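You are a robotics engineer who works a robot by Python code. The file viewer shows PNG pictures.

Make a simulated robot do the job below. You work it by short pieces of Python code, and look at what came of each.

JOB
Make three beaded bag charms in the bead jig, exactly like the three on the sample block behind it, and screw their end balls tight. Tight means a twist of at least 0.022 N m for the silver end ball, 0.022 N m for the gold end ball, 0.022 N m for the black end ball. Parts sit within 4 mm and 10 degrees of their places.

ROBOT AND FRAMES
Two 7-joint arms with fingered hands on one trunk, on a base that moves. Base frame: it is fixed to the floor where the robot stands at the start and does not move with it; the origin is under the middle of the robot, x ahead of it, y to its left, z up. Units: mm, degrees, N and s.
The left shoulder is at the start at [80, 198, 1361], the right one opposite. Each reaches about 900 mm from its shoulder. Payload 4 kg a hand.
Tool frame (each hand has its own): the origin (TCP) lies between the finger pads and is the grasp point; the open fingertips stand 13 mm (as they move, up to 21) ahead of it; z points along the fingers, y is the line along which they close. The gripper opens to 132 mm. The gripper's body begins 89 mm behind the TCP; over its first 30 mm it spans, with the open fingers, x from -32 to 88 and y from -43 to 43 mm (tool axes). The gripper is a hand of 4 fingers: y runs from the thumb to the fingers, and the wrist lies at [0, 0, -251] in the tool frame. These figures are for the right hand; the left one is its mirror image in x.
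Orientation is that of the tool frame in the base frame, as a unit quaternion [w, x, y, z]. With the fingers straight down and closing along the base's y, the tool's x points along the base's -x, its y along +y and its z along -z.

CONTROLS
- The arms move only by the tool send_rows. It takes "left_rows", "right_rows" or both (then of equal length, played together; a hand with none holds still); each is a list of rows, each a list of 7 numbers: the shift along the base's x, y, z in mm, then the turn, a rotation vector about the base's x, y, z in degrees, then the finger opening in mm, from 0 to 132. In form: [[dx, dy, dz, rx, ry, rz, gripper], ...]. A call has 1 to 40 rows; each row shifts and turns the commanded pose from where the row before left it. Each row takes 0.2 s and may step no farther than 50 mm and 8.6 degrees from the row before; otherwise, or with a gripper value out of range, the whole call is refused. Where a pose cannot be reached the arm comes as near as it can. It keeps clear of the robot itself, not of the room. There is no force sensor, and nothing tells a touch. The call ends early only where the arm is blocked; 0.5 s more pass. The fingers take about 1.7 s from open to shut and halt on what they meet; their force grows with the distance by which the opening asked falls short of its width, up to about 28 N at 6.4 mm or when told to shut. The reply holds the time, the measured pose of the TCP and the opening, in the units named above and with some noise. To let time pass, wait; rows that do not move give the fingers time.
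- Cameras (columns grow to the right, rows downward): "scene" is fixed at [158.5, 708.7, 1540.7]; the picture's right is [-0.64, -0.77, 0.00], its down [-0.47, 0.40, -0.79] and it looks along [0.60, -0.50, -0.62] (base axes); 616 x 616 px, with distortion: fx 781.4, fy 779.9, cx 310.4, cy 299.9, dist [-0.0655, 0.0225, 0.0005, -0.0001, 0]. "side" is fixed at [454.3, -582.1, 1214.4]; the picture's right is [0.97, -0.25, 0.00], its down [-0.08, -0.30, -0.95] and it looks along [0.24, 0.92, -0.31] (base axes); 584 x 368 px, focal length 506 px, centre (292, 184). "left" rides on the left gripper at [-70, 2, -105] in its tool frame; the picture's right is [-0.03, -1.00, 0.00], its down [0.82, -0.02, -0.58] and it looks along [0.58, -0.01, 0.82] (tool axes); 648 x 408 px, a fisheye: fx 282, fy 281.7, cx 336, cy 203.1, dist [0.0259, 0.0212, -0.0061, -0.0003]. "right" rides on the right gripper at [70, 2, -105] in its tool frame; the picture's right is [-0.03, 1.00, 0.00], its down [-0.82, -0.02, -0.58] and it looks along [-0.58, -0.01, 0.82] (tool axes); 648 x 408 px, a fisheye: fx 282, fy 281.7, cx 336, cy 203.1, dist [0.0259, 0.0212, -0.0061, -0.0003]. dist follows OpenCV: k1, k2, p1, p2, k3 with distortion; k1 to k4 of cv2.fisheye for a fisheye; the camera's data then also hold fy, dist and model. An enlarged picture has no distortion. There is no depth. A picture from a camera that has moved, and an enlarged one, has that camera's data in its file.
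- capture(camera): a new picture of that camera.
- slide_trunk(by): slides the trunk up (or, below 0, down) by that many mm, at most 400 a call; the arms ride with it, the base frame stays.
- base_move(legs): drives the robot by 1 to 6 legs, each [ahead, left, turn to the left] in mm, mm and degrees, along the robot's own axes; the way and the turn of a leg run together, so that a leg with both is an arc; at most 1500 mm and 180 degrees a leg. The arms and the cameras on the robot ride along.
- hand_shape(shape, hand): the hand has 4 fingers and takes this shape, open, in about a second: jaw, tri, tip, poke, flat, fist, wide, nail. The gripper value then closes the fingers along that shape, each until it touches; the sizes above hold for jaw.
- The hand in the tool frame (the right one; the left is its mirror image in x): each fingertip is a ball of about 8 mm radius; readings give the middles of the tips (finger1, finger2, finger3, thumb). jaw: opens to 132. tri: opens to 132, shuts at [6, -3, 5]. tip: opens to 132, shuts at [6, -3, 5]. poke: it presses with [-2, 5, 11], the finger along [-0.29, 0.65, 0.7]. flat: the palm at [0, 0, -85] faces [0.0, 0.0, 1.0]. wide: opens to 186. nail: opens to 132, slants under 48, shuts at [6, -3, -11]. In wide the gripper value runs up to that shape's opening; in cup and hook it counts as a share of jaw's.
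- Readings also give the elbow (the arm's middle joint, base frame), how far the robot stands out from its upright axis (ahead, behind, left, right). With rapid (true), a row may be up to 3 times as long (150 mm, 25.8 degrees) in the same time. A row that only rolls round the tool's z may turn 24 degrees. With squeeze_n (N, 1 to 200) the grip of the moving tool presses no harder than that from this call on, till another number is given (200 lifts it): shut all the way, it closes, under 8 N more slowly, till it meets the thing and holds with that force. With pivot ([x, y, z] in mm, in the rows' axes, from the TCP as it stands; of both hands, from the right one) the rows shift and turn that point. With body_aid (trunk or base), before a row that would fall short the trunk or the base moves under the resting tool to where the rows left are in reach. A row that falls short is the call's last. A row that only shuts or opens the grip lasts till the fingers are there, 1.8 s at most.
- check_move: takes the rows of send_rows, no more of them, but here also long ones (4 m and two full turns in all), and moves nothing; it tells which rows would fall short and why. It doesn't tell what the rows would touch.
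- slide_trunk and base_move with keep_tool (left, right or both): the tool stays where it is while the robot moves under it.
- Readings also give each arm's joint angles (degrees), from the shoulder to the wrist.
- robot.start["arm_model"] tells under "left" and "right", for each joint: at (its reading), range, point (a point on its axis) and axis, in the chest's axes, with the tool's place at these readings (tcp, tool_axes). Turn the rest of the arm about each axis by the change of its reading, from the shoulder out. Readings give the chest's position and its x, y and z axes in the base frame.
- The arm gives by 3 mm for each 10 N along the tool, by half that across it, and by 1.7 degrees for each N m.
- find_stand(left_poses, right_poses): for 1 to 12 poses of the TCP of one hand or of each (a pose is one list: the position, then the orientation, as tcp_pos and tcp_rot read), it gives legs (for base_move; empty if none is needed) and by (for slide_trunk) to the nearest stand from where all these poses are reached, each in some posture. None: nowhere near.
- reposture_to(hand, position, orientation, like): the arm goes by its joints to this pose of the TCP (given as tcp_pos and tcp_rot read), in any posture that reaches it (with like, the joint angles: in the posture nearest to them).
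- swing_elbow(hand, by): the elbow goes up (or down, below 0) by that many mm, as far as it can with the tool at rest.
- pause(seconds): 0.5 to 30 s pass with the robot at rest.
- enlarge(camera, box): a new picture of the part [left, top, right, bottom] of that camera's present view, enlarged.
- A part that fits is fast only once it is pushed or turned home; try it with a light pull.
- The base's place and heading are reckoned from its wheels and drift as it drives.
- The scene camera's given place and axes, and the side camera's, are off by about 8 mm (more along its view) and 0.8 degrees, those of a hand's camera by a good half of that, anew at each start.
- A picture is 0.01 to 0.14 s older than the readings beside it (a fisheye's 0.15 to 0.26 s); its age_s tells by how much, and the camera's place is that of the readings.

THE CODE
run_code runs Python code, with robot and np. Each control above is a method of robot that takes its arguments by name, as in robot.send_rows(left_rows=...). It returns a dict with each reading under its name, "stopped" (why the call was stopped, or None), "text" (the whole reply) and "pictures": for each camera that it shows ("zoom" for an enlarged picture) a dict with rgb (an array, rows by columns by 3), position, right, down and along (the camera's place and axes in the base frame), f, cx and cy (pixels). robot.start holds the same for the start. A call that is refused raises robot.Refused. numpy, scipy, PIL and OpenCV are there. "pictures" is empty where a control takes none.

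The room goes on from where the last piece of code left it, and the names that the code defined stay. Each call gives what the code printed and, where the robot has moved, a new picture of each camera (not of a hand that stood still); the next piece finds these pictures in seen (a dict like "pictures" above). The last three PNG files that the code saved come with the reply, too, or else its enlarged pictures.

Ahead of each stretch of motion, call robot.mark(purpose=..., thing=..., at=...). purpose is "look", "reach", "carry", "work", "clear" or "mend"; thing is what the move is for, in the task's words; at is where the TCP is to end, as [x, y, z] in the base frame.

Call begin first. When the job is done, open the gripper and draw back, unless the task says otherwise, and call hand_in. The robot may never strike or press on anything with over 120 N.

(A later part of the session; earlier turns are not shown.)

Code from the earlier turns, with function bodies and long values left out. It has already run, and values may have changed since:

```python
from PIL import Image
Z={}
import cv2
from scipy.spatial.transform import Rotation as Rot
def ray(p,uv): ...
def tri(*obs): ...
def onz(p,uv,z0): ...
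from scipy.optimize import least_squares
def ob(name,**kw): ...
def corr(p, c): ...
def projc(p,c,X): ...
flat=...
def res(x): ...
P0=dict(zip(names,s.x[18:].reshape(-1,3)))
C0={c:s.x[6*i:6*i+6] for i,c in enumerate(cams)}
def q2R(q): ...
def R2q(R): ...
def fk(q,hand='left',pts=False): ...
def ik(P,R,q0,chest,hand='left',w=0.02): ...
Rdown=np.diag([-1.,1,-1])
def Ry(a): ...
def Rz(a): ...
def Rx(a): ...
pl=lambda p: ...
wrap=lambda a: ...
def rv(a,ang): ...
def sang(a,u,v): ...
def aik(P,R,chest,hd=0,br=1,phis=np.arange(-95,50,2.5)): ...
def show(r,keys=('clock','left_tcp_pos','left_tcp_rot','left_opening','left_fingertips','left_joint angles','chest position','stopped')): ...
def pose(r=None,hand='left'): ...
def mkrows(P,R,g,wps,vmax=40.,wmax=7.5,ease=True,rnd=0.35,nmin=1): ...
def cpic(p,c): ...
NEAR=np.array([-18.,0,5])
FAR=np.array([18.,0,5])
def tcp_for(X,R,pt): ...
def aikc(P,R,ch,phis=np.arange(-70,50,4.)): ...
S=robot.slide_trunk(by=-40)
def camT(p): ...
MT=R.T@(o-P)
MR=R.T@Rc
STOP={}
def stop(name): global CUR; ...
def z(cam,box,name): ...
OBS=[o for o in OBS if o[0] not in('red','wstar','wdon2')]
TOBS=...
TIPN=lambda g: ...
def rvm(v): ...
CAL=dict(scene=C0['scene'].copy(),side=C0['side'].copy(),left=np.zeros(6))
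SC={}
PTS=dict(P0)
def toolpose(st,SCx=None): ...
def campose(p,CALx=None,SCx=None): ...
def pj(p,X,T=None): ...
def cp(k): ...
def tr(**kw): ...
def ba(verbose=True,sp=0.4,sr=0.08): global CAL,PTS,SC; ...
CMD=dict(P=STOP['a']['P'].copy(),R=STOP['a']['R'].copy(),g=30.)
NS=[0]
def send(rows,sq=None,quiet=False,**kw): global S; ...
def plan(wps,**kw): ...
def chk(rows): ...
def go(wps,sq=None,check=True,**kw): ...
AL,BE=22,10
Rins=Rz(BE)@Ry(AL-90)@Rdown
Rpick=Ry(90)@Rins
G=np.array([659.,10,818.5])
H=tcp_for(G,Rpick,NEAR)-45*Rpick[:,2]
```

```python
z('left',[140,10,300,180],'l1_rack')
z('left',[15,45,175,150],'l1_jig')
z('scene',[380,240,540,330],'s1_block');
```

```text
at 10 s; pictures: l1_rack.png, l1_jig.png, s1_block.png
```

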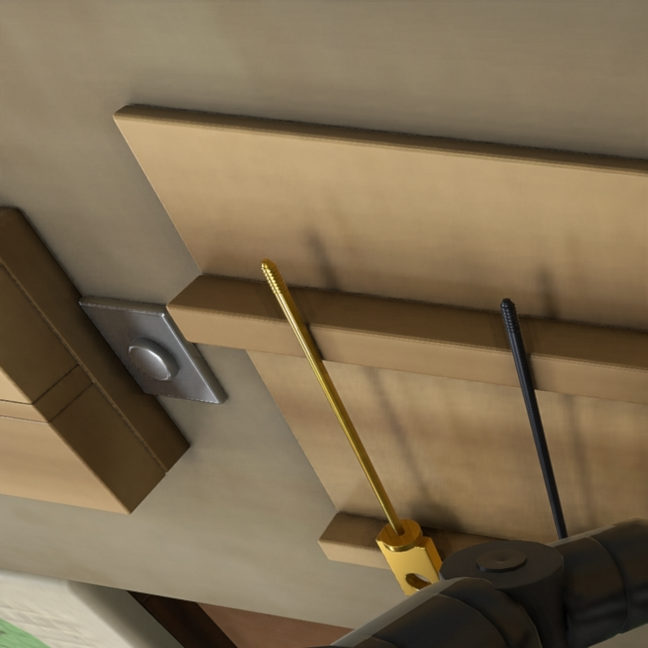

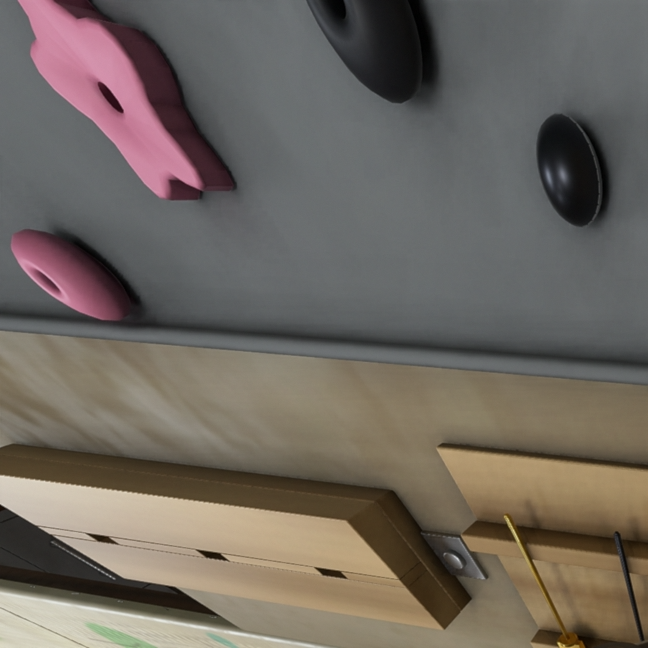

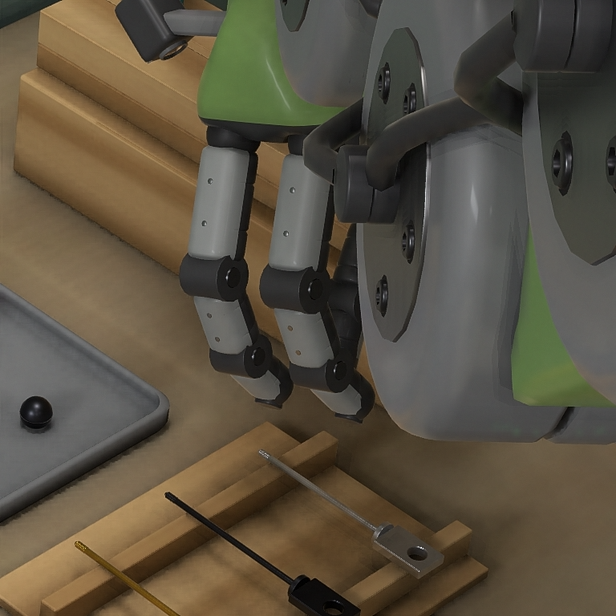

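```python
STOP['p1']['tips']=TIPN(21.0)
ob('stip',l1_pin=(305,75),s1_tips=(164,402),d1_hand=(260,278));ob('ktip',l1_pin=(7,5),l1_rack=(506,299),s1_tips=(19,467));ob('gtip',l1_rack=(266,261))
ob('shole',l1_pin=(289,410),s1_tips=(410,559));ob('frail_b',l1_pin=(501,133),s1_tips=(263,370));ob('frail_a',l1_pin=(491,175),s1_tips=(287,385))
ob('s_rp',l1_pin=(257,424),s1_tips=(411,591),d_rack6=(153,257),s_rack6=(556,263));ob('s_rm',l1_pin=(319,432),s1_tips=(451,563),d_rack6=(166,291),s_rack6=(595,235))
ob('jigc4',l1_rack=(130,514),l1_jig=(445,630));ob('jigc3',l1_jig=(347,520));ob('nrail_b',l1_rack=(319,542))
ob('slot3',l1_jig=(331,573));ob('slot2',l1_jig=(212,555));ob('slot1',l1_jig=(102,538));ob('pstar',l1_jig=(111,97))
ob('rackfar',l1_rack=(113,116),la_jigR=(516,374),la_rack=(75,386),s_rack=(6,298))
ob('rackfar2',la_rack=(430,399),s_rack6=(324,28),s1_tips=(178,355))
ob('blkU',s_samp=(492,591),d1_hand=(313,266))
TOBS+=[('p1',0,'l1_pin',157,335),('p1',3,'l1_pin',442,340),('p1',1,'l1_pin',171,554),('p1',2,'l1_pin',405,559)]
ba()
for n in ['slot1','slot2','slot3','jigc4b','gtip','ktip','stip','ghole','khole','shole','s_rp','s_rm','frail_a','frail_b','frail_a0','pball','blkU','sampS']:print(n,PTS[n])
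print('lower block corner',onz(cp('s_rack'),(483,102),PTS['jigc4b'][2]))
P,R=toolpose('p1')
for nm,a,b in[('PIP +y near',('s1_tips',(124,132)),('l1_rack',None))]:pass
def totool(X,st=None):
    P,R=toolpose(st or CUR);return R.T@(np.array(X)-P)
print('DIP +y near cap',totool(tr(s1_tips=(163,253),s1_block=(258,355))[0]) )
for nm,k,uv,xx in[('DIP -y near cap','l1_pin',(566,347),-28),('DIP +y near cap','l1_pin',(3,318),-28)]:
    o,d=ray(cp(k),uv);o=totool(o);d=R.T@d;print(nm,o+d*(xx-o[0])/d[0])
for nm,k,uv,xx in[('PIP +y far cap','s1_tips',(251,151),28),('DIP +y far cap','s1_tips',(289,275),28),('nail +y far','s1_tips',(303,349),18)]:
    o,d=ray(cp(k),uv);o=totool(o);d=R.T@d;print(nm,o+d*(xx-o[0])/d[0])
```

```text
{'scene': array([ 4.95,  2.66, -6.86, -0.41, -0.2 , -0.55]), 'side': array([ 4.81,  2.  ,  3.57,  0.08,  0.36, -0.11]), 'left': array([-2.57, -2.47,  3.55,  0.16, -0.4 , -0.01])}
{'a': array([-0.03, -0.22, -0.59, -0.01, -0.04, -0.04]), 'p1': array([0.03, 0.22, 0.62, 0.03, 0.03, 0.03])}
rms 0.6467139946689316 [(('a', 1, 'sa_tips'), array([ 0.2, -3.2])), (('a', 1, 'da_tips'), array([4.1, 0.1]))]
slot1 [654.31 349.28 826.07]
slot2 [654.46 279.21 826.06]
slot3 [654.47 209.19 826.08]
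jigc4b [624.68 168.77 799.39]
gtip [690.49  99.36 817.57]
ktip [689.02  54.27 817.52]
stip [684.     9.44 817.5 ]
ghole [607.19  99.08 819.66]
khole [607.18  54.44 819.66]
shole [607.24   9.32 819.68]
s_rp [600.48  16.56 819.1 ]
s_rm [600.66   2.26 819.23]
frail_a [670.43 -20.45 815.88]
frail_b [677.94 -20.29 815.74]
frail_a0 [669.88 -21.27 804.53]
pball [742.41 217.   810.16]
blkU [675.89 -75.31 876.18]
sampS [ 715.62 -104.83  945.23]
lower block corner [675.79 -67.68 799.39]
DIP +y near cap [ 674.97  816.27 -302.99]
DIP -y near cap [-28.   -26.94 -17.31]
DIP +y near cap [-28.    32.2  -13.35]
PIP +y far cap [ 28.    46.53 -42.43]
DIP +y far cap [ 28.    36.01 -11.29]
nail +y far [18.   20.48 11.71]
at 10 s; pictures: none, as the robot has not moved
```

```python
def off():
    P,R=toolpose(CUR);return P-CMD['P'],R@CMD['R'].T
def W(X,R,pt,g,v=None,o=None):
    """waypoint so that tool point pt comes to X with orientation R, allowing for the present command offset"""
    dP,dR=off() if o is None else o
    w=(tcp_for(X,R,pt)-dP,dR.T@R,g)
    return w if v is None else w+(v,)
from PIL import ImageDraw
def overlay(k,pts=(),circ=(),lines=(),name=None,scale=1):
    p=Z[k];im=Image.fromarray(p['rgb']).resize((p['rgb'].shape[1]*scale,p['rgb'].shape[0]*scale),Image.BICUBIC);d=ImageDraw.Draw(im);T=campose(p)
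    f=lambda X:(pj(p,X,T)+.5)*scale-.5
    for X in pts:
        u,v=f(X);d.line([u-4,v,u+4,v],fill=(0,255,0));d.line([u,v-4,u,v+4],fill=(0,255,0))
    for X,r_ in circ:
        n=np.array(X)-T[0];n/=np.linalg.norm(n);a=np.cross(n,[.3,.5,.8]);a/=np.linalg.norm(a);b=np.cross(n,a)
        for t in np.linspace(0,6.283,48): u,v=f(X+r_*(a*np.cos(t)+b*np.sin(t)));d.point([u,v],fill=(255,255,0))
    for Ls in lines:
        d.line([tuple(f(X)) for X in Ls],fill=(0,255,255))
    im.save((name or k)+'.png')
def full_uv(cam,X):
    p=STOP[CUR]['full'] if cam=='left' else robot.start['pictures'][cam]
    q=dict(p);q['cam']=cam;q['stop']=CUR;q.pop('_T',None);o,R=campose(q);c=(np.array(X,float)-o)@R
    K=np.array([[p['f'],0,p['cx']],[0,p.get('fy',p['f']),p['cy']],[0,0,1.]])
    if cam=='left': return cv2.fisheye.projectPoints(c.reshape(1,1,3),np.zeros(3),np.zeros(3),K,np.array(p['dist'],float))[0].ravel()
    return cv2.projectPoints(c.reshape(1,1,3),np.zeros(3),np.zeros(3),K,np.array(p.get('dist',np.zeros(5)),float))[0].ravel()
def zat(cam,X,name,zoom=6.):
    u,v=full_uv(cam,X);w,h={'scene':(616,616),'side':(584,368),'left':(648,648)}[cam];w/=zoom;h/=zoom
    Wd,Hd={'scene':(616,616),'side':(584,368),'left':(648,408)}[cam]
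    l=np.clip(u-w/2,0,Wd-w);t=np.clip(v-h/2,0,Hd-h)
    return z(cam,[round(l),round(t),round(l+w),round(t+h)],name)
def tp(pt,st=None):
    P,R=toolpose(st or CUR);return P+R@np.array(pt,float)
G=np.array([659.5,9.4,817.2])
go([W(G,Rpick,NEAR,14)],vmax=14)
print(tp(NEAR),S['left_fingertips'])
zat('left',tp(NEAR),'l2',4);overlay('l2',pts=[tp(NEAR),G],circ=[(tp(t),8) for t in S['left_fingertips']])
zat('side',G,'d2');overlay('d2',pts=[tp(NEAR),G],circ=[(tp(t),8) for t in S['left_fingertips']])
```

```text
p2 n 5 t 11.8 stopped None P [645.84   7.25 826.61] P-cmd [-0.88 -0.24 -2.24] rd-P [0.36 0.35 2.39] dR [ 0.29 -0.11 -0.28] open 15.4 q [-42.  44.  15.  22. 141. 130. -93.] chest z 1322.9
[660.71   9.18 815.47] [[-18.3, 14.8, 5.2], [18.5, 15.6, 5.6], [18.1, -14.8, 5.3], [-18.6, -14.5, 4.5]]
at 12 s; pictures: scene, left, side, l2.png, d2.png
```

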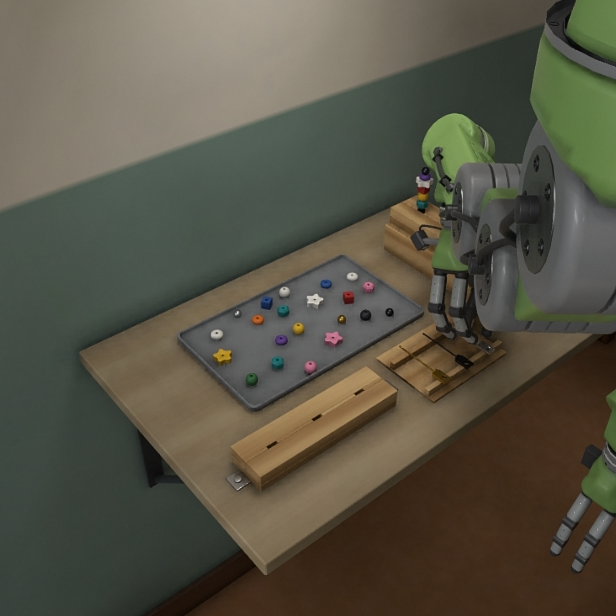

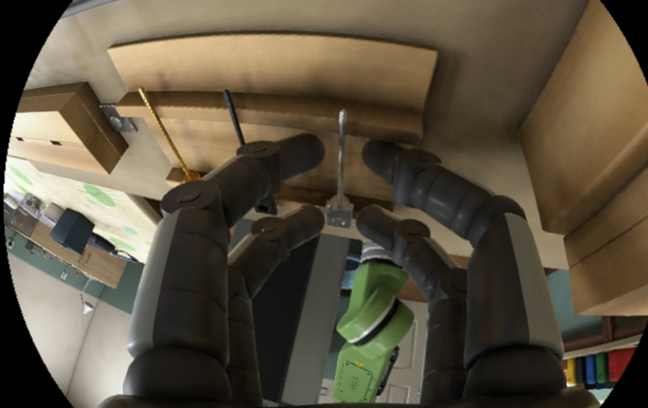

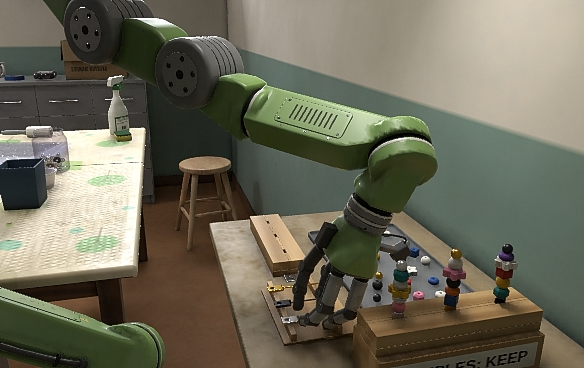

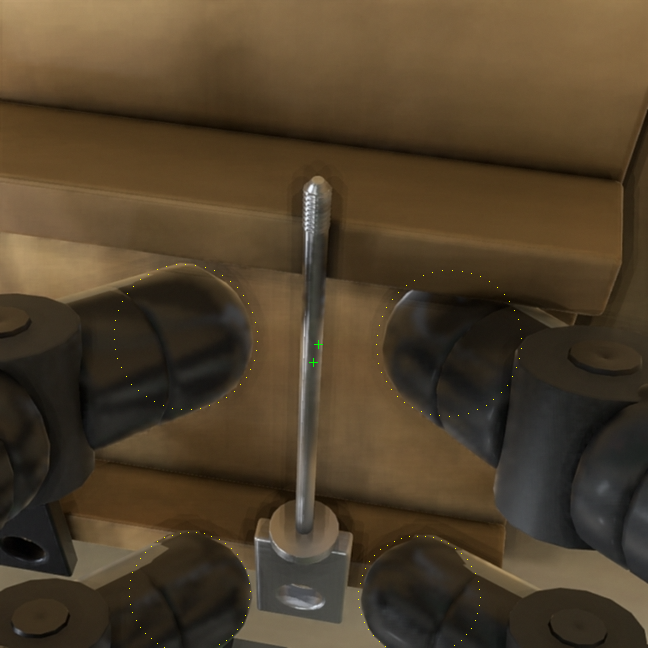

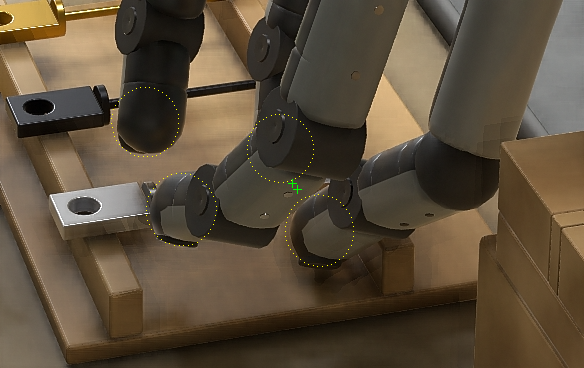

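```python
go([W([660,9.5,816.7],Rpick,NEAR,14)],check=False)
send([[0,0,0,0,0,0,0]],sq=14)
print(tp(NEAR),S['left_fingertips'])
zat('left',tp(NEAR),'l3',4);overlay('l3',pts=[tp(NEAR),G])
zat('side',G,'d3');
```

```text
p3 n 1 t 12.5 stopped None P [645.93   7.94 828.31] P-cmd [-0.13  0.17 -1.84] rd-P [-1.83  0.66  1.09] dR [-0.17 -0.03  0.09] open 12.7 q [-42.  43.  16.  22. 141. 130. -93.] chest z 1322.8
p4 n 1 t 13.7 stopped None P [645.83   7.61 828.76] P-cmd [-0.23 -0.16 -1.39] rd-P [-1.83  0.69  1.14] dR [-0.15  0.05  0.07] open 0.0 q [-42.  44.  15.  22. 141. 130. -93.] chest z 1322.9
[660.6    9.59 817.5 ] [[-18.1, 3.4, 3.2], [17.5, 5.1, 3.7], [18.3, -5.0, 4.5], [-18.4, -3.4, 3.5]]
at 14 s; pictures: scene, left, side, l3.png, d3.png
```

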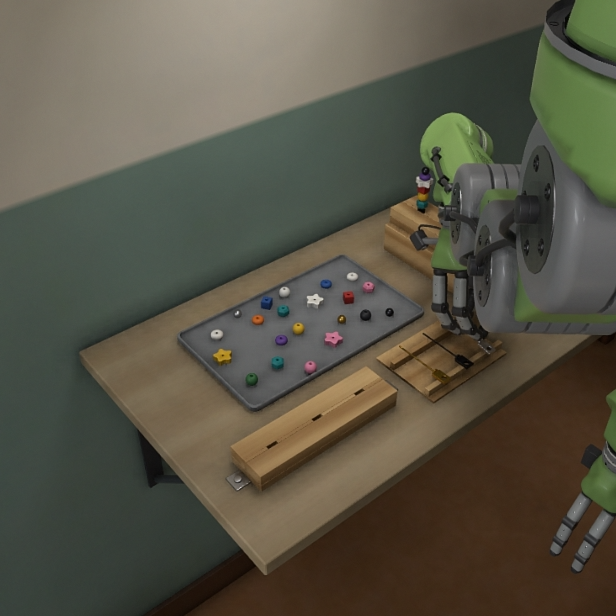

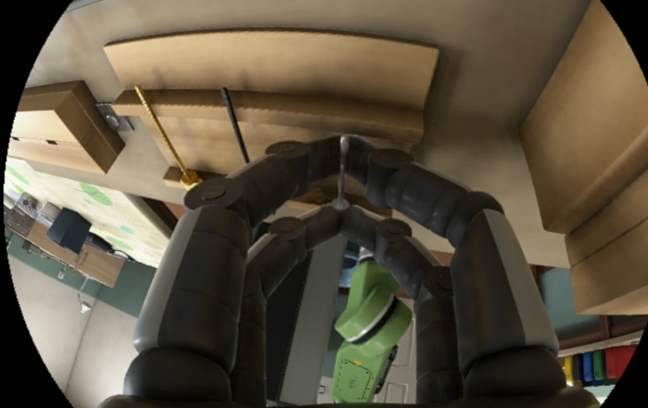

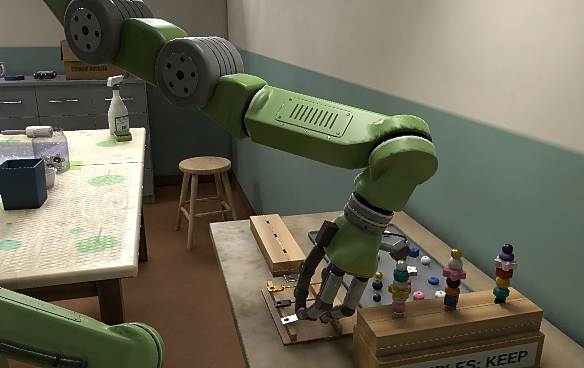

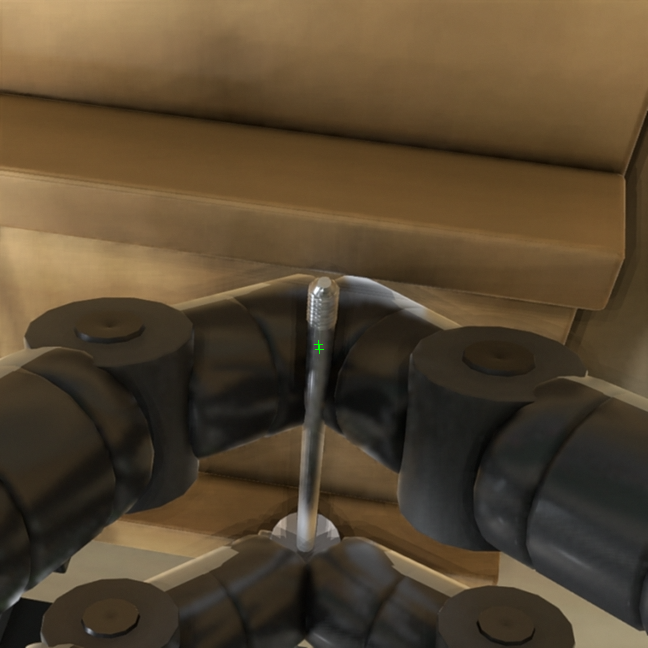

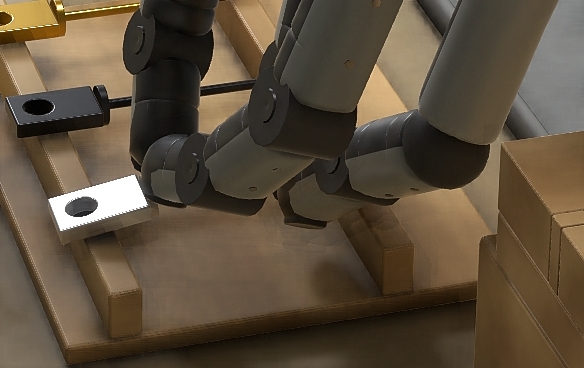

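```python
robot.mark(purpose='mend',thing='silver pin',at=list(CMD['P']))
send([[0,0,0,0,0,0,g] for g in (2,5,8,11)])
print(tp(NEAR),S['left_fingertips'])
zat('left',tp(NEAR),'l5',4);zat('side',G,'d5');zat('scene',G,'s5');
```

```text
p5 n 4 t 16.0 stopped None P [646.82   8.6  828.18] P-cmd [ 0.76  0.84 -1.97] rd-P [-0.52  1.1   2.22] dR [-0.1   0.06  0.04] open 10.6 q [-42.  43.  16.  22. 141. 130. -94.] chest z 1322.8
[661.6   10.58 816.92] [[-17.4, 12.7, 4.5], [17.5, 12.2, 5.7], [17.8, -14.5, 5.3], [-18.2, -13.0, 5.8]]
at 16 s; pictures: scene, left, side, l5.png, d5.png, s5.png
```

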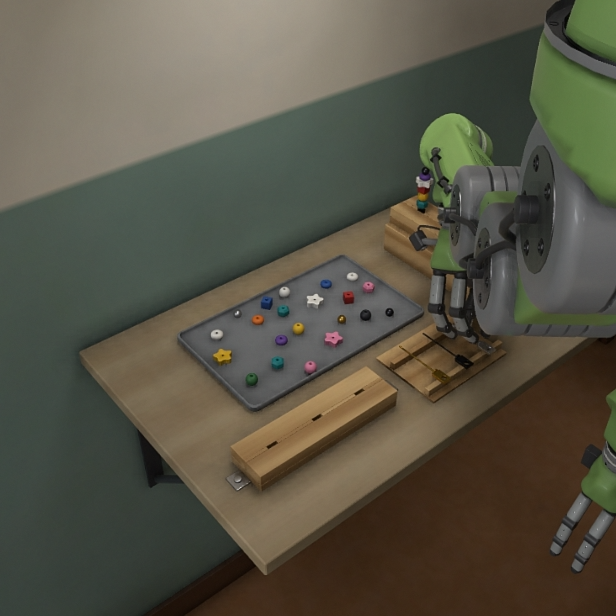

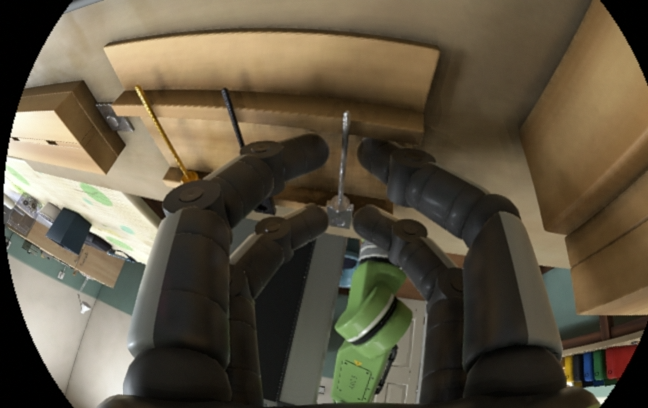

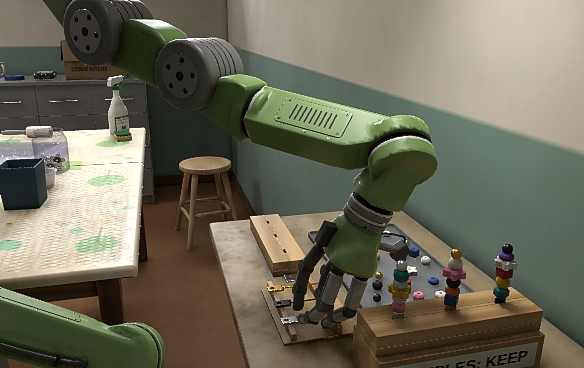

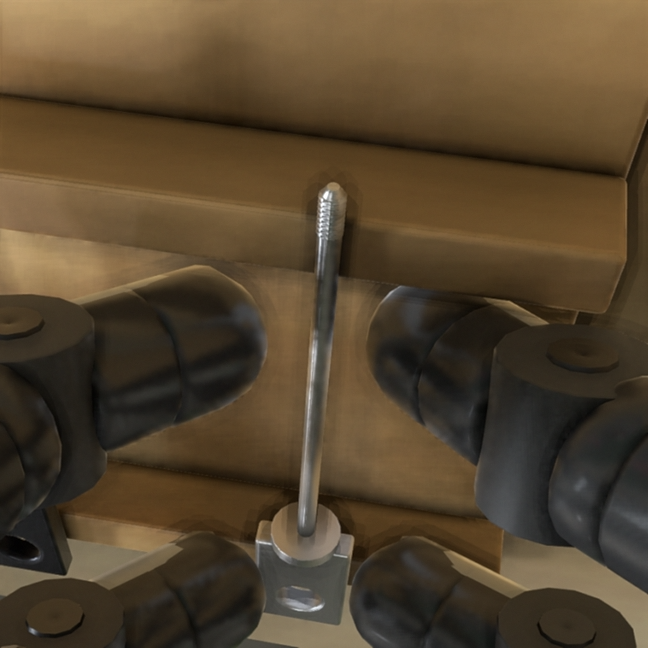

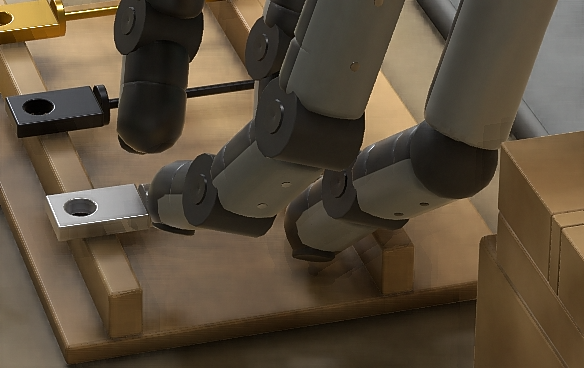

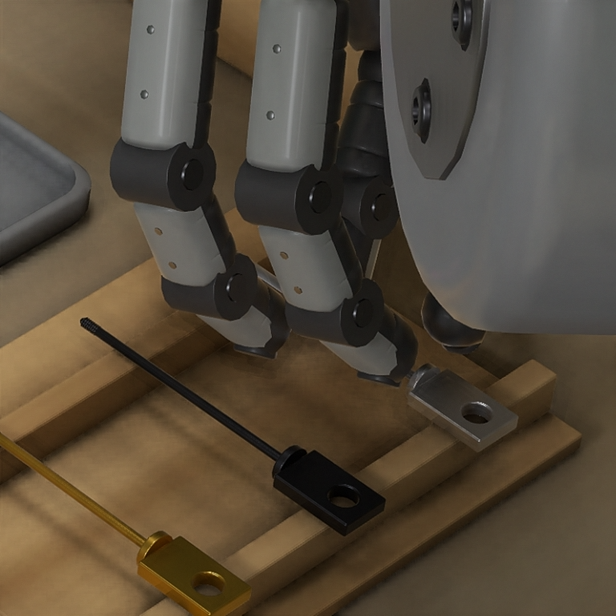

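```python
ob('stip',l2=(317,178));ob('shole',l2=(300,596));ob('s_rp',l2=(258,610));ob('s_rm',l2=(342,622));ob('frail_b',l2=(622,260),l5=(627,256));ob('frail_a',l2=(607,316),l5=(611,313))
ob('khole',l2=(22,551),l5=(20,549),d5=(37,106),s5=(343,495));ob('ktip',s5=(81,321));ob('ghole',s5=(208,584))
ob('shole2',l5=(300,599),d5=(79,207),s5=(476,412));ob('s_rp2',l5=(256,612),d5=(46,196),s5=(479,443));ob('s_rm2',l5=(343,624),d5=(60,228),s5=(518,416))
STOP['p2']['tips']=TIPN(15.);STOP['p5']['tips']=TIPN(12.)
TOBS+=[('p2',0,'l2',185,338),('p2',3,'l2',451,343),('p2',1,'d2',146,120),('p5',0,'l5',200,338),('p5',3,'l5',434,344),('p5',1,'d5',151,121),('p5',2,'s5',457,313)]
ba(sp=.8,sr=.15)
for st in('p2','p5'):print(st,'NEAR',tp(NEAR,st))
for n in ['slot1','slot2','slot3','stip','shole','shole2','s_rp2','s_rm2','ktip','khole','gtip','ghole','frail_a']:print(n,PTS[n])
print('tip now',onz(cp('l5'),(333,184),PTS['stip'][2]))
```

```text
{'scene': array([ 5.49,  3.12, -2.37, -0.4 , -0.21, -0.49]), 'side': array([ 3.95,  2.68,  7.53,  0.08,  0.44, -0.13]), 'left': array([-2.37, -2.24,  4.04,  0.22, -0.49,  0.06])}
{'a': array([-0.03, -0.57, -1.36, -0.02, -0.07, -0.  ]), 'p1': array([0.21, 0.95, 0.3 , 0.02, 0.08, 0.13]), 'p2': array([ 0.36,  0.41,  0.93,  0.02,  0.22, -0.15]), 'p5': array([-0.6 , -0.67, -0.16, -0.07, -0.33, -0.03])}
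rms 0.7110660263389226 [(('khole', 'd_rack6'), array([2.4, 0.2])), (('ktip', 's5'), array([3.4, 0.3])), (('a', 1, 'sa_tips'), array([ 0.2, -2.6])), (('a', 1, 'da_tips'), array([3.8, 0.3]))]
p2 NEAR [661.03   9.55 816.35]
p5 NEAR [661.06   9.9  816.84]
slot1 [654.68 348.37 825.98]
slot2 [654.77 278.63 825.97]
slot3 [654.72 208.94 825.98]
stip [683.91  10.18 817.48]
shole [607.56   9.97 819.51]
shole2 [607.46   9.64 819.7 ]
s_rp2 [600.8   16.58 819.2 ]
s_rm2 [601.01   2.59 819.28]
ktip [689.03  54.75 817.5 ]
khole [607.86  54.59 819.57]
gtip [690.47  99.6  817.55]
ghole [607.73  99.36 819.56]
frail_a [670.49 -19.81 815.79]
tip now [683.05   9.37 817.48]
at 16 s; pictures: none, as the robot has not moved
```

```python
robot.mark(purpose='reach',thing='silver pin',at=list(CMD['P']))
send([[-0.6,-0.8,1.9,0,0,0,11],[0,0,0,0,0,0,11],[0,0,0,0,0,0,7.5],[0,0,0,0,0,0,4.2],[0,0,0,0,0,0,1.0]],sq=200)
print(tp(NEAR),S['left_fingertips'])
zat('left',tp(NEAR),'l6',4);zat('side',G,'d6');
```

```text
p6 n 5 t 17.8 stopped None P [645.67   8.66 830.98] P-cmd [ 0.21  1.69 -1.07] rd-P [ 1.93 -1.86  2.32] dR [-0.06 -0.06  0.04] open 4.1 q [-42.  43.  17.  22. 140. 131. -94.] chest z 1322.9
[660.47  10.65 819.75] [[-18.5, 6.1, 2.8], [18.0, 6.5, 4.5], [18.1, -7.2, 3.8], [-17.7, -6.5, 3.1]]
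at 18 s; pictures: scene, left, side, l6.png, d6.png
```

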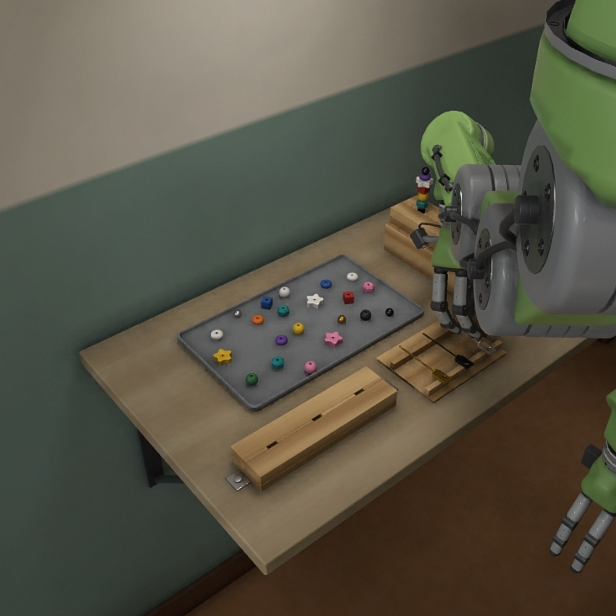

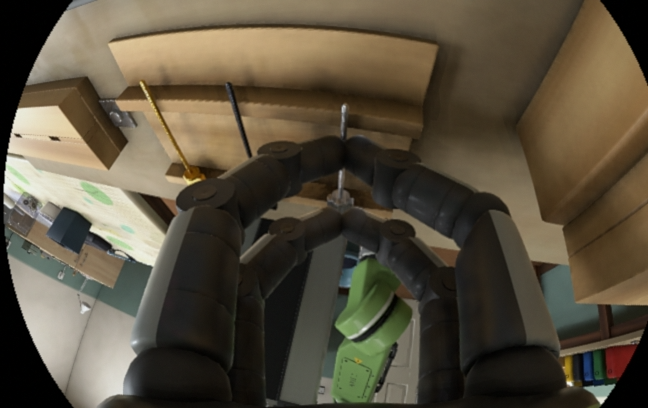

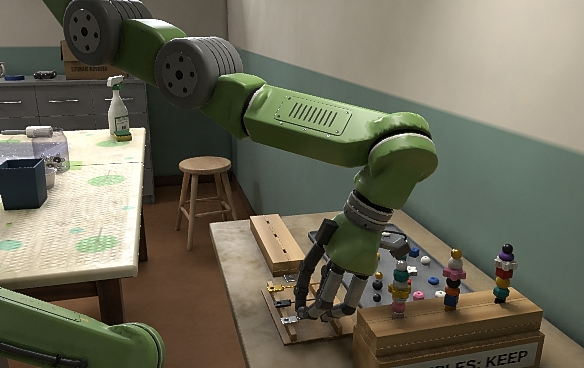

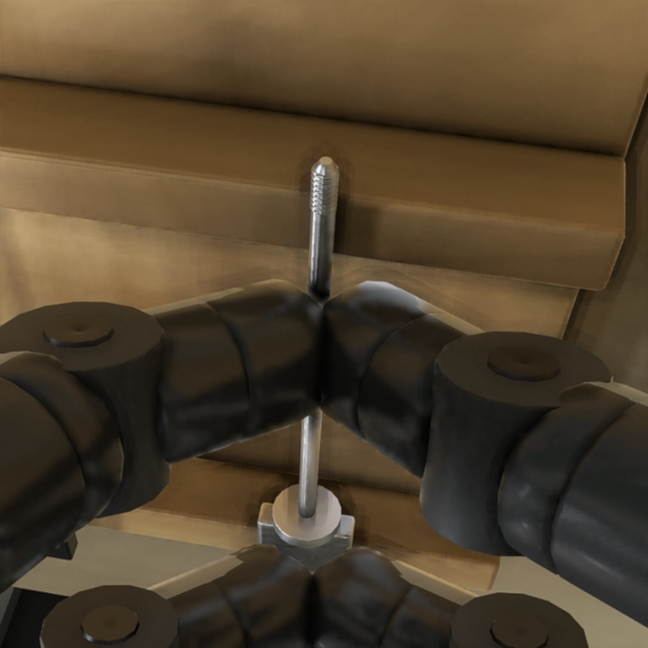

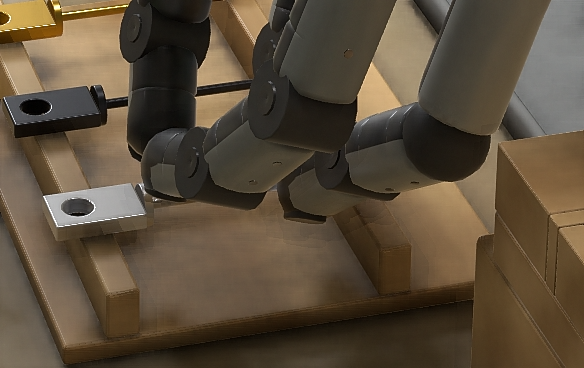

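```python
robot.mark(purpose='carry',thing='silver pin',at=list(tcp_for([654.7,348.4,868],Rins,NEAR)))
send([[0,0,d,0,0,0,1.0] for d in (3,6,7,4)])
print(tp(NEAR),S['left_fingertips'])
zat('left',tp(NEAR),'l7',4);zat('side',tp(NEAR)-[15,0,0],'d7');
```

```text
p7 n 4 t 19.1 stopped None P [645.72   9.17 850.05] P-cmd [ 0.26  2.2  -2.  ] rd-P [-1.32 -0.87  2.25] dR [-0.04 -0.02  0.05] open 0.1 q [-42.  39.  24.  22. 137. 136. -97.] chest z 1322.8
[660.51  11.17 838.81] [[-18.2, 3.5, 3.7], [18.2, 5.1, 4.5], [18.0, -5.0, 4.6], [-17.9, -3.7, 3.8]]
at 19 s; pictures: scene, left, side, l7.png, d7.png
```

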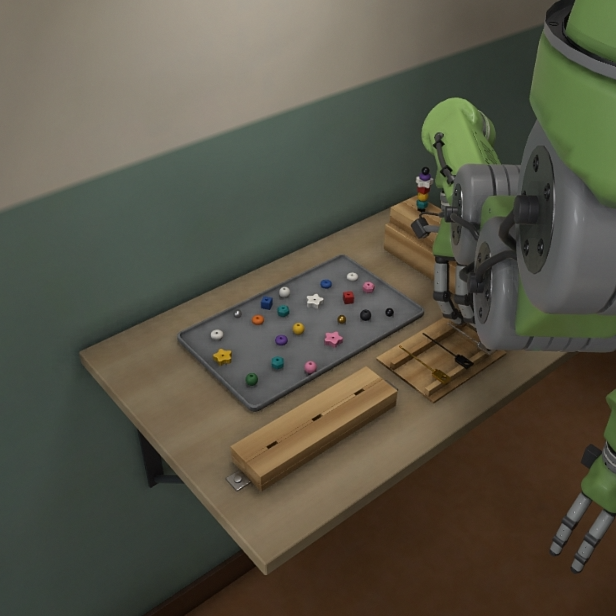

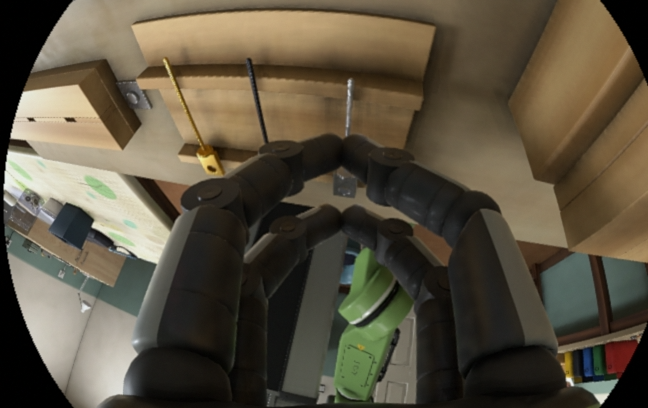

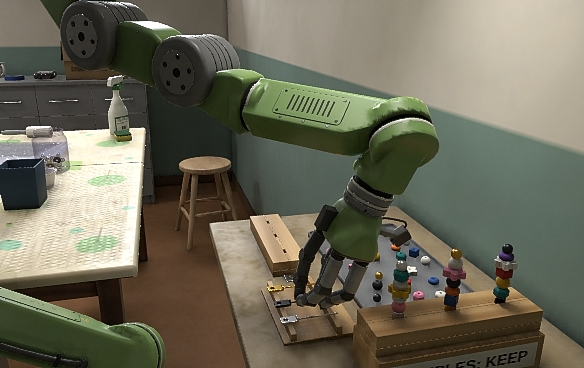

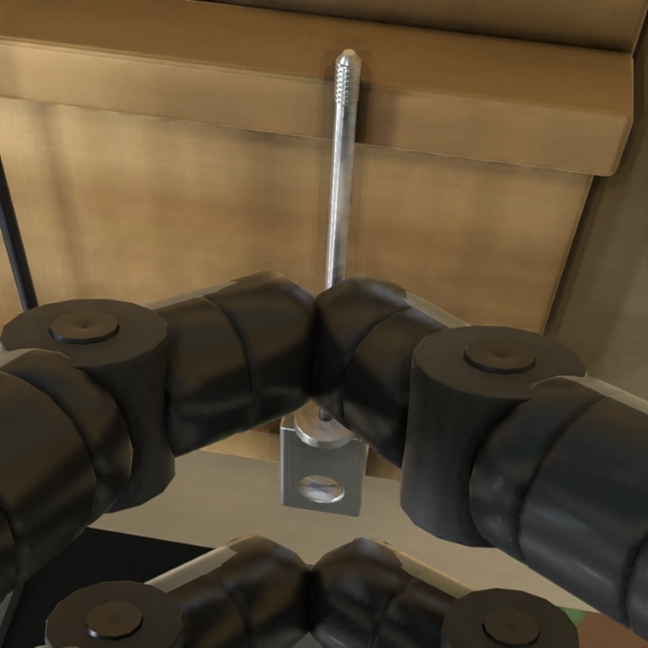

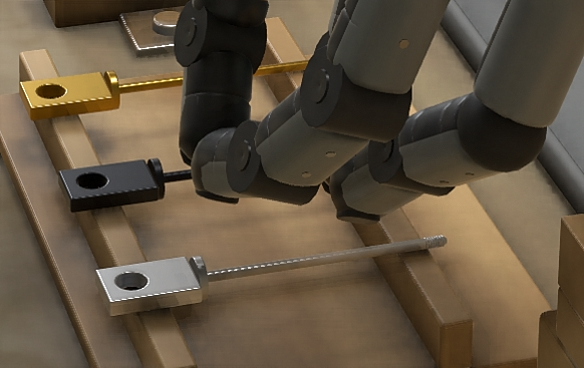

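```python
def Rp_(al,be=0): return Ry(90)@Rz(be)@Ry(al-90)@Rdown
def Ri_(al,be=0): return Rz(be)@Ry(al-90)@Rdown
def longrows(wps):
    P,R=CMD['P'],CMD['R'];rows=[]
    for w in wps:
        rows.append([float(v) for v in np.r_[w[0]-P,np.degrees(Rot.from_matrix(w[1]@R.T).as_rotvec()),w[2]]]);P,R=w[0],w[1]
    return rows
o0=(np.zeros(3),np.eye(3))
for al in(5,):
  for nm,ys,mid in[('silver',348.4,200),('silver',348.4,260),('black',209,170),('gold',278.6,200)]:
    wps=[W([621,9.5,818],Rp_(al),FAR,20,o=o0),W([621,9.5,860],Rp_(al),FAR,20,o=o0),W([640,100,890],Rp_(al-35),FAR,20,o=o0),W([650,mid,880],Ri_(al+10),FAR,20,o=o0),W([654.7,ys,852],Ri_(al),FAR,20,o=o0),W([654.7,ys,836],Ri_(al),FAR,20,o=o0)]
    print(nm,mid,robot.check_move(left_rows=longrows(wps))['text'].split('\n')[0][:300])
for cz in(1180,1250,1322,1400):
    ch=np.array([231,151,cz])
    for X,R in[([621,9.5,818],Rp_(5)),([654.7,209,836],Ri_(5)),([654.7,278.6,836],Ri_(5)),([654.7,348.4,836],Ri_(5))]:
        print(cz,X,*aik(tcp_for(X,R,FAR),R,ch))
```

```text
silver 200 every row is in reach
silver 260 every row is in reach
black 170 every row is in reach
gold 200 every row is in reach
1180 [621, 9.5, 818] 23.741273753459126 12.5 [ -43.98    5.58   69.7    33.9   123.46  148.17 -104.98]
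1180 [654.7, 209, 836] 22.75611570074456 0.0 [-56.93 -34.59   7.03 124.24  81.52  68.11 -29.82]
1180 [654.7, 278.6, 836] 15.809418809387921 -5.0 [-37.54 -42.14   2.64 131.19  88.85  44.28 -20.74]
1180 [654.7, 348.4, 836] 0.5377271928414052 -12.5 [  0.05 -63.01  30.58 116.61  -4.38   0.9   93.93]
1250 [621, 9.5, 818] 32.697615751812464 7.5 [-43.98   6.66  53.71  43.82 131.3  137.8  -97.36]
1250 [654.7, 209, 836] 32.58837502940794 -12.5 [-56.93 -32.98   6.59 110.58  74.05  66.46 -14.51]
1250 [654.7, 278.6, 836] 22.36633112986882 -17.5 [-37.54 -43.63  10.08 112.74  72.82  43.69  -0.15]
1250 [654.7, 348.4, 836] 7.470197498726049 -22.5 [  0.05 -56.39  26.2  104.38  -3.43  12.45  87.18]
1322 [621, 9.5, 818] 29.561147158251686 5.0 [-43.98  20.46  13.19  68.04 134.44 133.24 -94.34]
1322 [654.7, 209, 836] 32.23408603547625 -25.0 [-56.93 -28.84   6.23  94.29  65.7   66.96   0.26]
1322 [654.7, 278.6, 836] 24.151421474556365 -30.0 [-37.54 -41.85  16.37  92.16  56.76  47.15  18.23]
1322 [654.7, 348.4, 836] 14.421511189274058 -32.5 [  0.05 -46.6   18.81  91.98  -6.24  24.04  84.07]
1400 [621, 9.5, 818] 16.03205172995274 -10.0 [-43.98  21.31  12.92  52.46 147.97 109.93 -81.61]
1400 [654.7, 209, 836] 36.4071263945199 -42.5 [-56.93 -29.59  25.02  58.76  53.82  71.17  18.96]
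1400 [654.7, 278.6, 836] 31.73167813609686 -42.5 [-37.54 -28.55   5.73  77.01  42.93  53.9   32.53]
1400 [654.7, 348.4, 836] 24.439042679376904 -47.5 [  0.05 -41.56  27.61  63.14 -10.84  41.55  79.34]
at 19 s; pictures: scene, side
```

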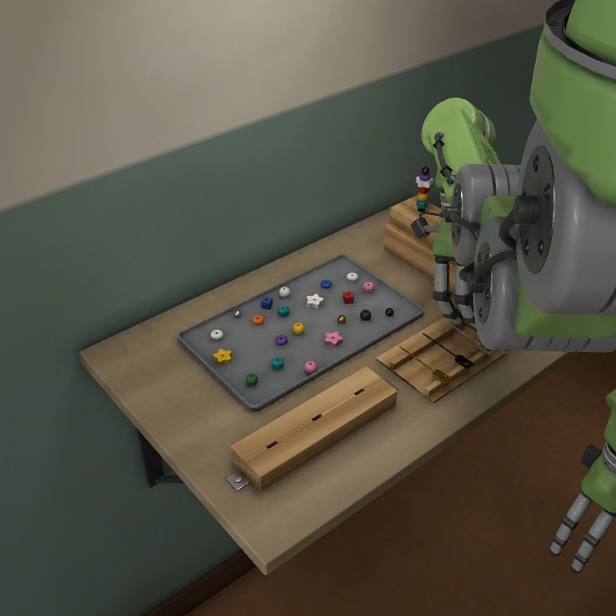

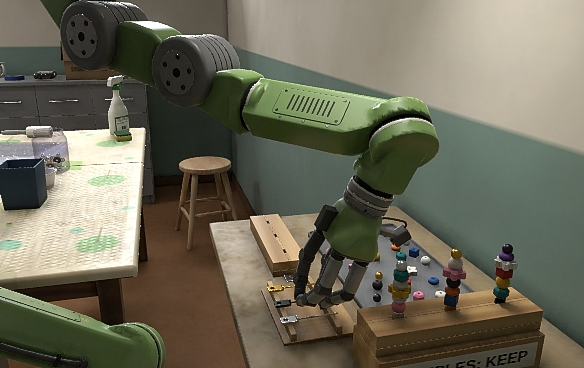

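```python
RP=Rp_(5);RI=Ri_(5)
robot.mark(purpose='reach',thing='silver pin',at=list(tcp_for([621,9.5,818],RP,FAR)))
OFF=(np.array([0.2,0.8,-1.4]),np.eye(3))
go([W([620.5,9.5,832],RP,FAR,22,o=OFF)],vmax=14,wmax=6)
X=np.array([625,9.5,818])
zat('left',X,'l8',3);zat('side',X,'d8');zat('scene',X,'s8');print(tp(FAR),S['left_fingertips'])
```

```text
p8 n 5 t 20.6 stopped None P [638.7    9.81 835.71] P-cmd [ 0.03  1.11 -1.1 ] rd-P [-0.9  -0.91  1.69] dR [-0.12  0.11 -0.17] open 21.5 q [-44.   9.  41.  48. 138. 128. -91.] chest z 1322.8
[620.33   9.86 832.33] [[-18.5, 19.0, 5.5], [17.6, 19.3, 4.7], [17.5, -18.9, 5.3], [-18.1, -18.6, 5.3]]
at 21 s; pictures: scene, left, side, l8.png, d8.png, s8.png
```

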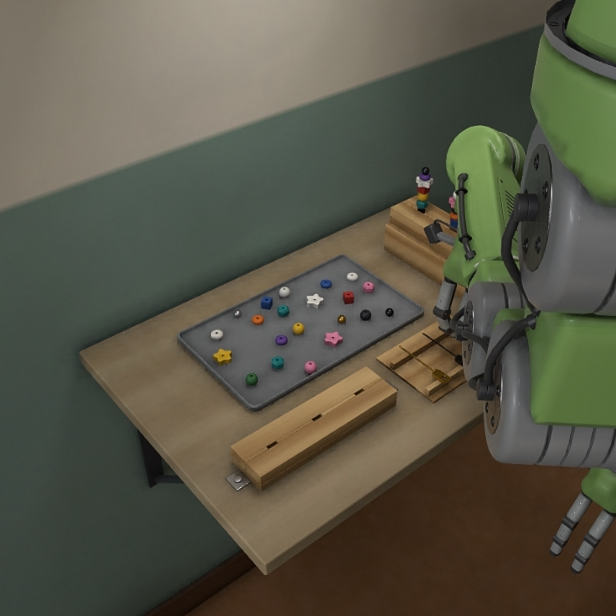

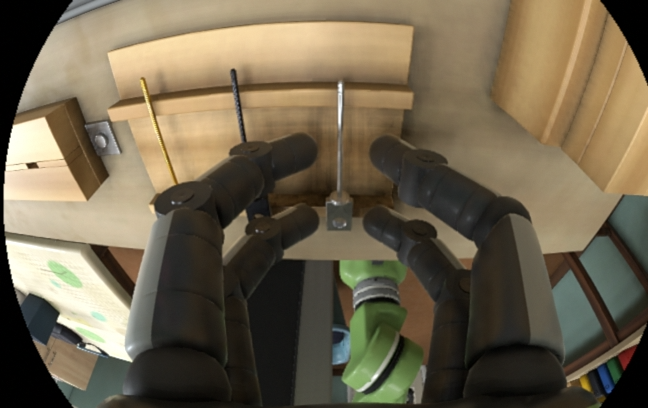

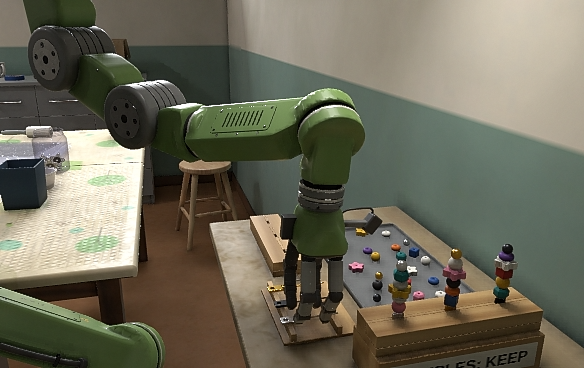

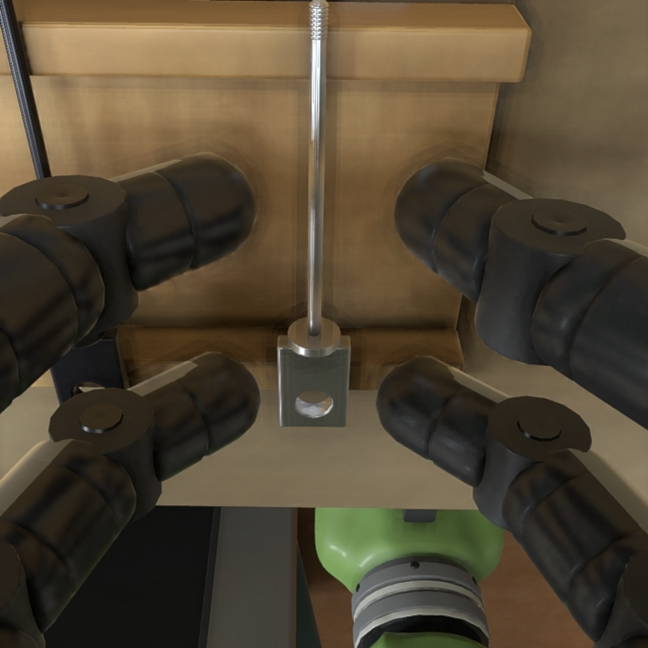

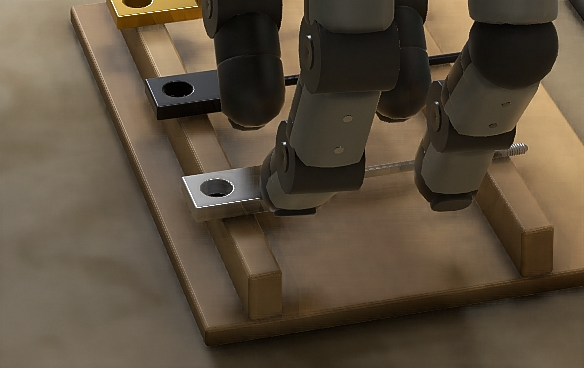

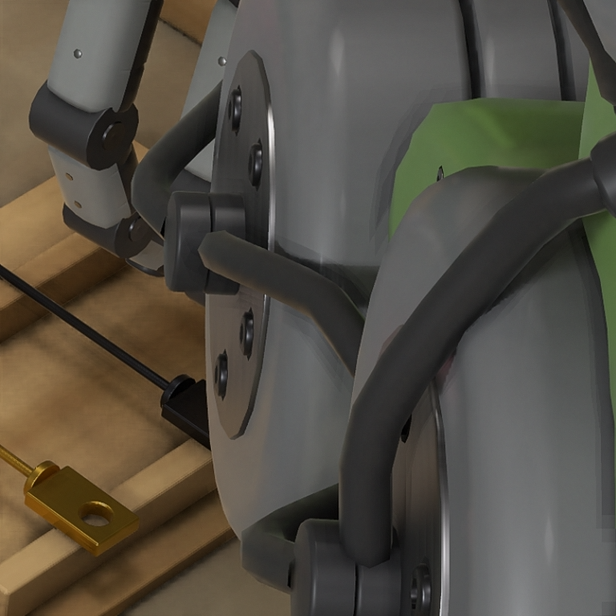

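```python
for nm,uv,zz in[('front L',(277,350),819.3),('front R',(351,350),819.3),('rear L',(281,425),819.3),('rear R',(346,426),819.3),('hole',(314,404),819.4),('rail top +x',(462,363),815.3),('frail a',(524,82),815.8),('tip',(318,1),817.4)]:print(nm,onz(cp('l8'),uv,zz))
for nm,uv,zz in[('hole',(216,187),819.5),('rail -x',(249,275),815.3),('rail +x',(281,271),815.3),('frail a',(523,230),815.8),('tip',(527,148),817.4),('khole',(177,88),819.5)]:print('side',nm,onz(cp('d8'),uv,zz))
print('ghole',onz(cp('s8'),(97,514),819.5))
overlay('d8',circ=[(tp(t),7.6) for t in TIPN(22.6)])
```

```text
front L [620.44  17.44 819.3 ]
front R [620.74   3.41 819.3 ]
rear L [600.13  16.72 819.3 ]
rear R [600.13   3.27 819.3 ]
hole [606.43  10.06 819.4 ]
rail top +x [614.45 -19.23 815.3 ]
frail a [671.17 -19.95 815.8 ]
tip [682.56  11.44 817.4 ]
side hole [606.9   10.36 819.5 ]
side rail -x [607.11 -19.12 815.3 ]
side rail +x [614.43 -19.43 815.3 ]
side frail a [672.04 -18.45 815.8 ]
side tip [683.59  11.26 817.4 ]
side khole [608.14  54.8  819.5 ]
ghole [607.93  99.16 819.5 ]
at 21 s; pictures: d8.png
```

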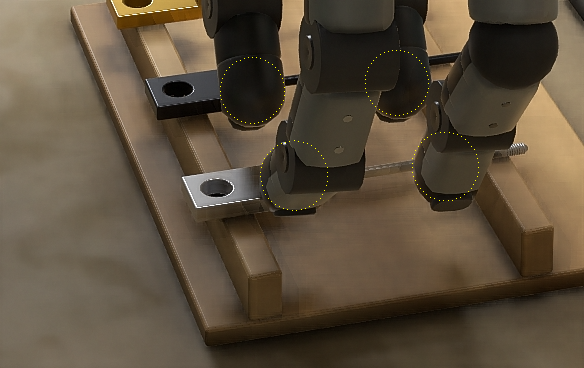

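```python
d=np.array([1.5,0.5,-14.4])
send([list(d*f)+[0,0,0,22] for f in (.3,.4,.3)])
zat('left',X,'l9',3);zat('side',X,'d9');print(tp(FAR),S['left_fingertips'])
overlay('d9',circ=[(tp(t),7.6) for t in TIPN(22.6)],pts=[[622,3.3,819.3],[622,3.3,815.3],[614.4,-5,815.3]]);overlay('l9',pts=[tp(FAR),[622,3.3,819.3],[622,17.3,819.3],[606.9,10.3,819.4]])
```

```text
p9 n 3 t 21.5 stopped None P [639.43   9.05 820.11] P-cmd [-0.73 -0.15 -2.3 ] rd-P [-0.83  0.35  3.19] dR [ 0.04  0.26 -0.21] open 21.6 q [-44.  11.  38.  47. 140. 125. -90.] chest z 1322.8
[621.05   9.12 816.78] [[-18.5, 19.0, 5.5], [17.6, 19.3, 4.7], [17.5, -18.9, 5.3], [-18.1, -18.6, 5.3]]
at 22 s; pictures: scene, left, side, d9.png, l9.png
```

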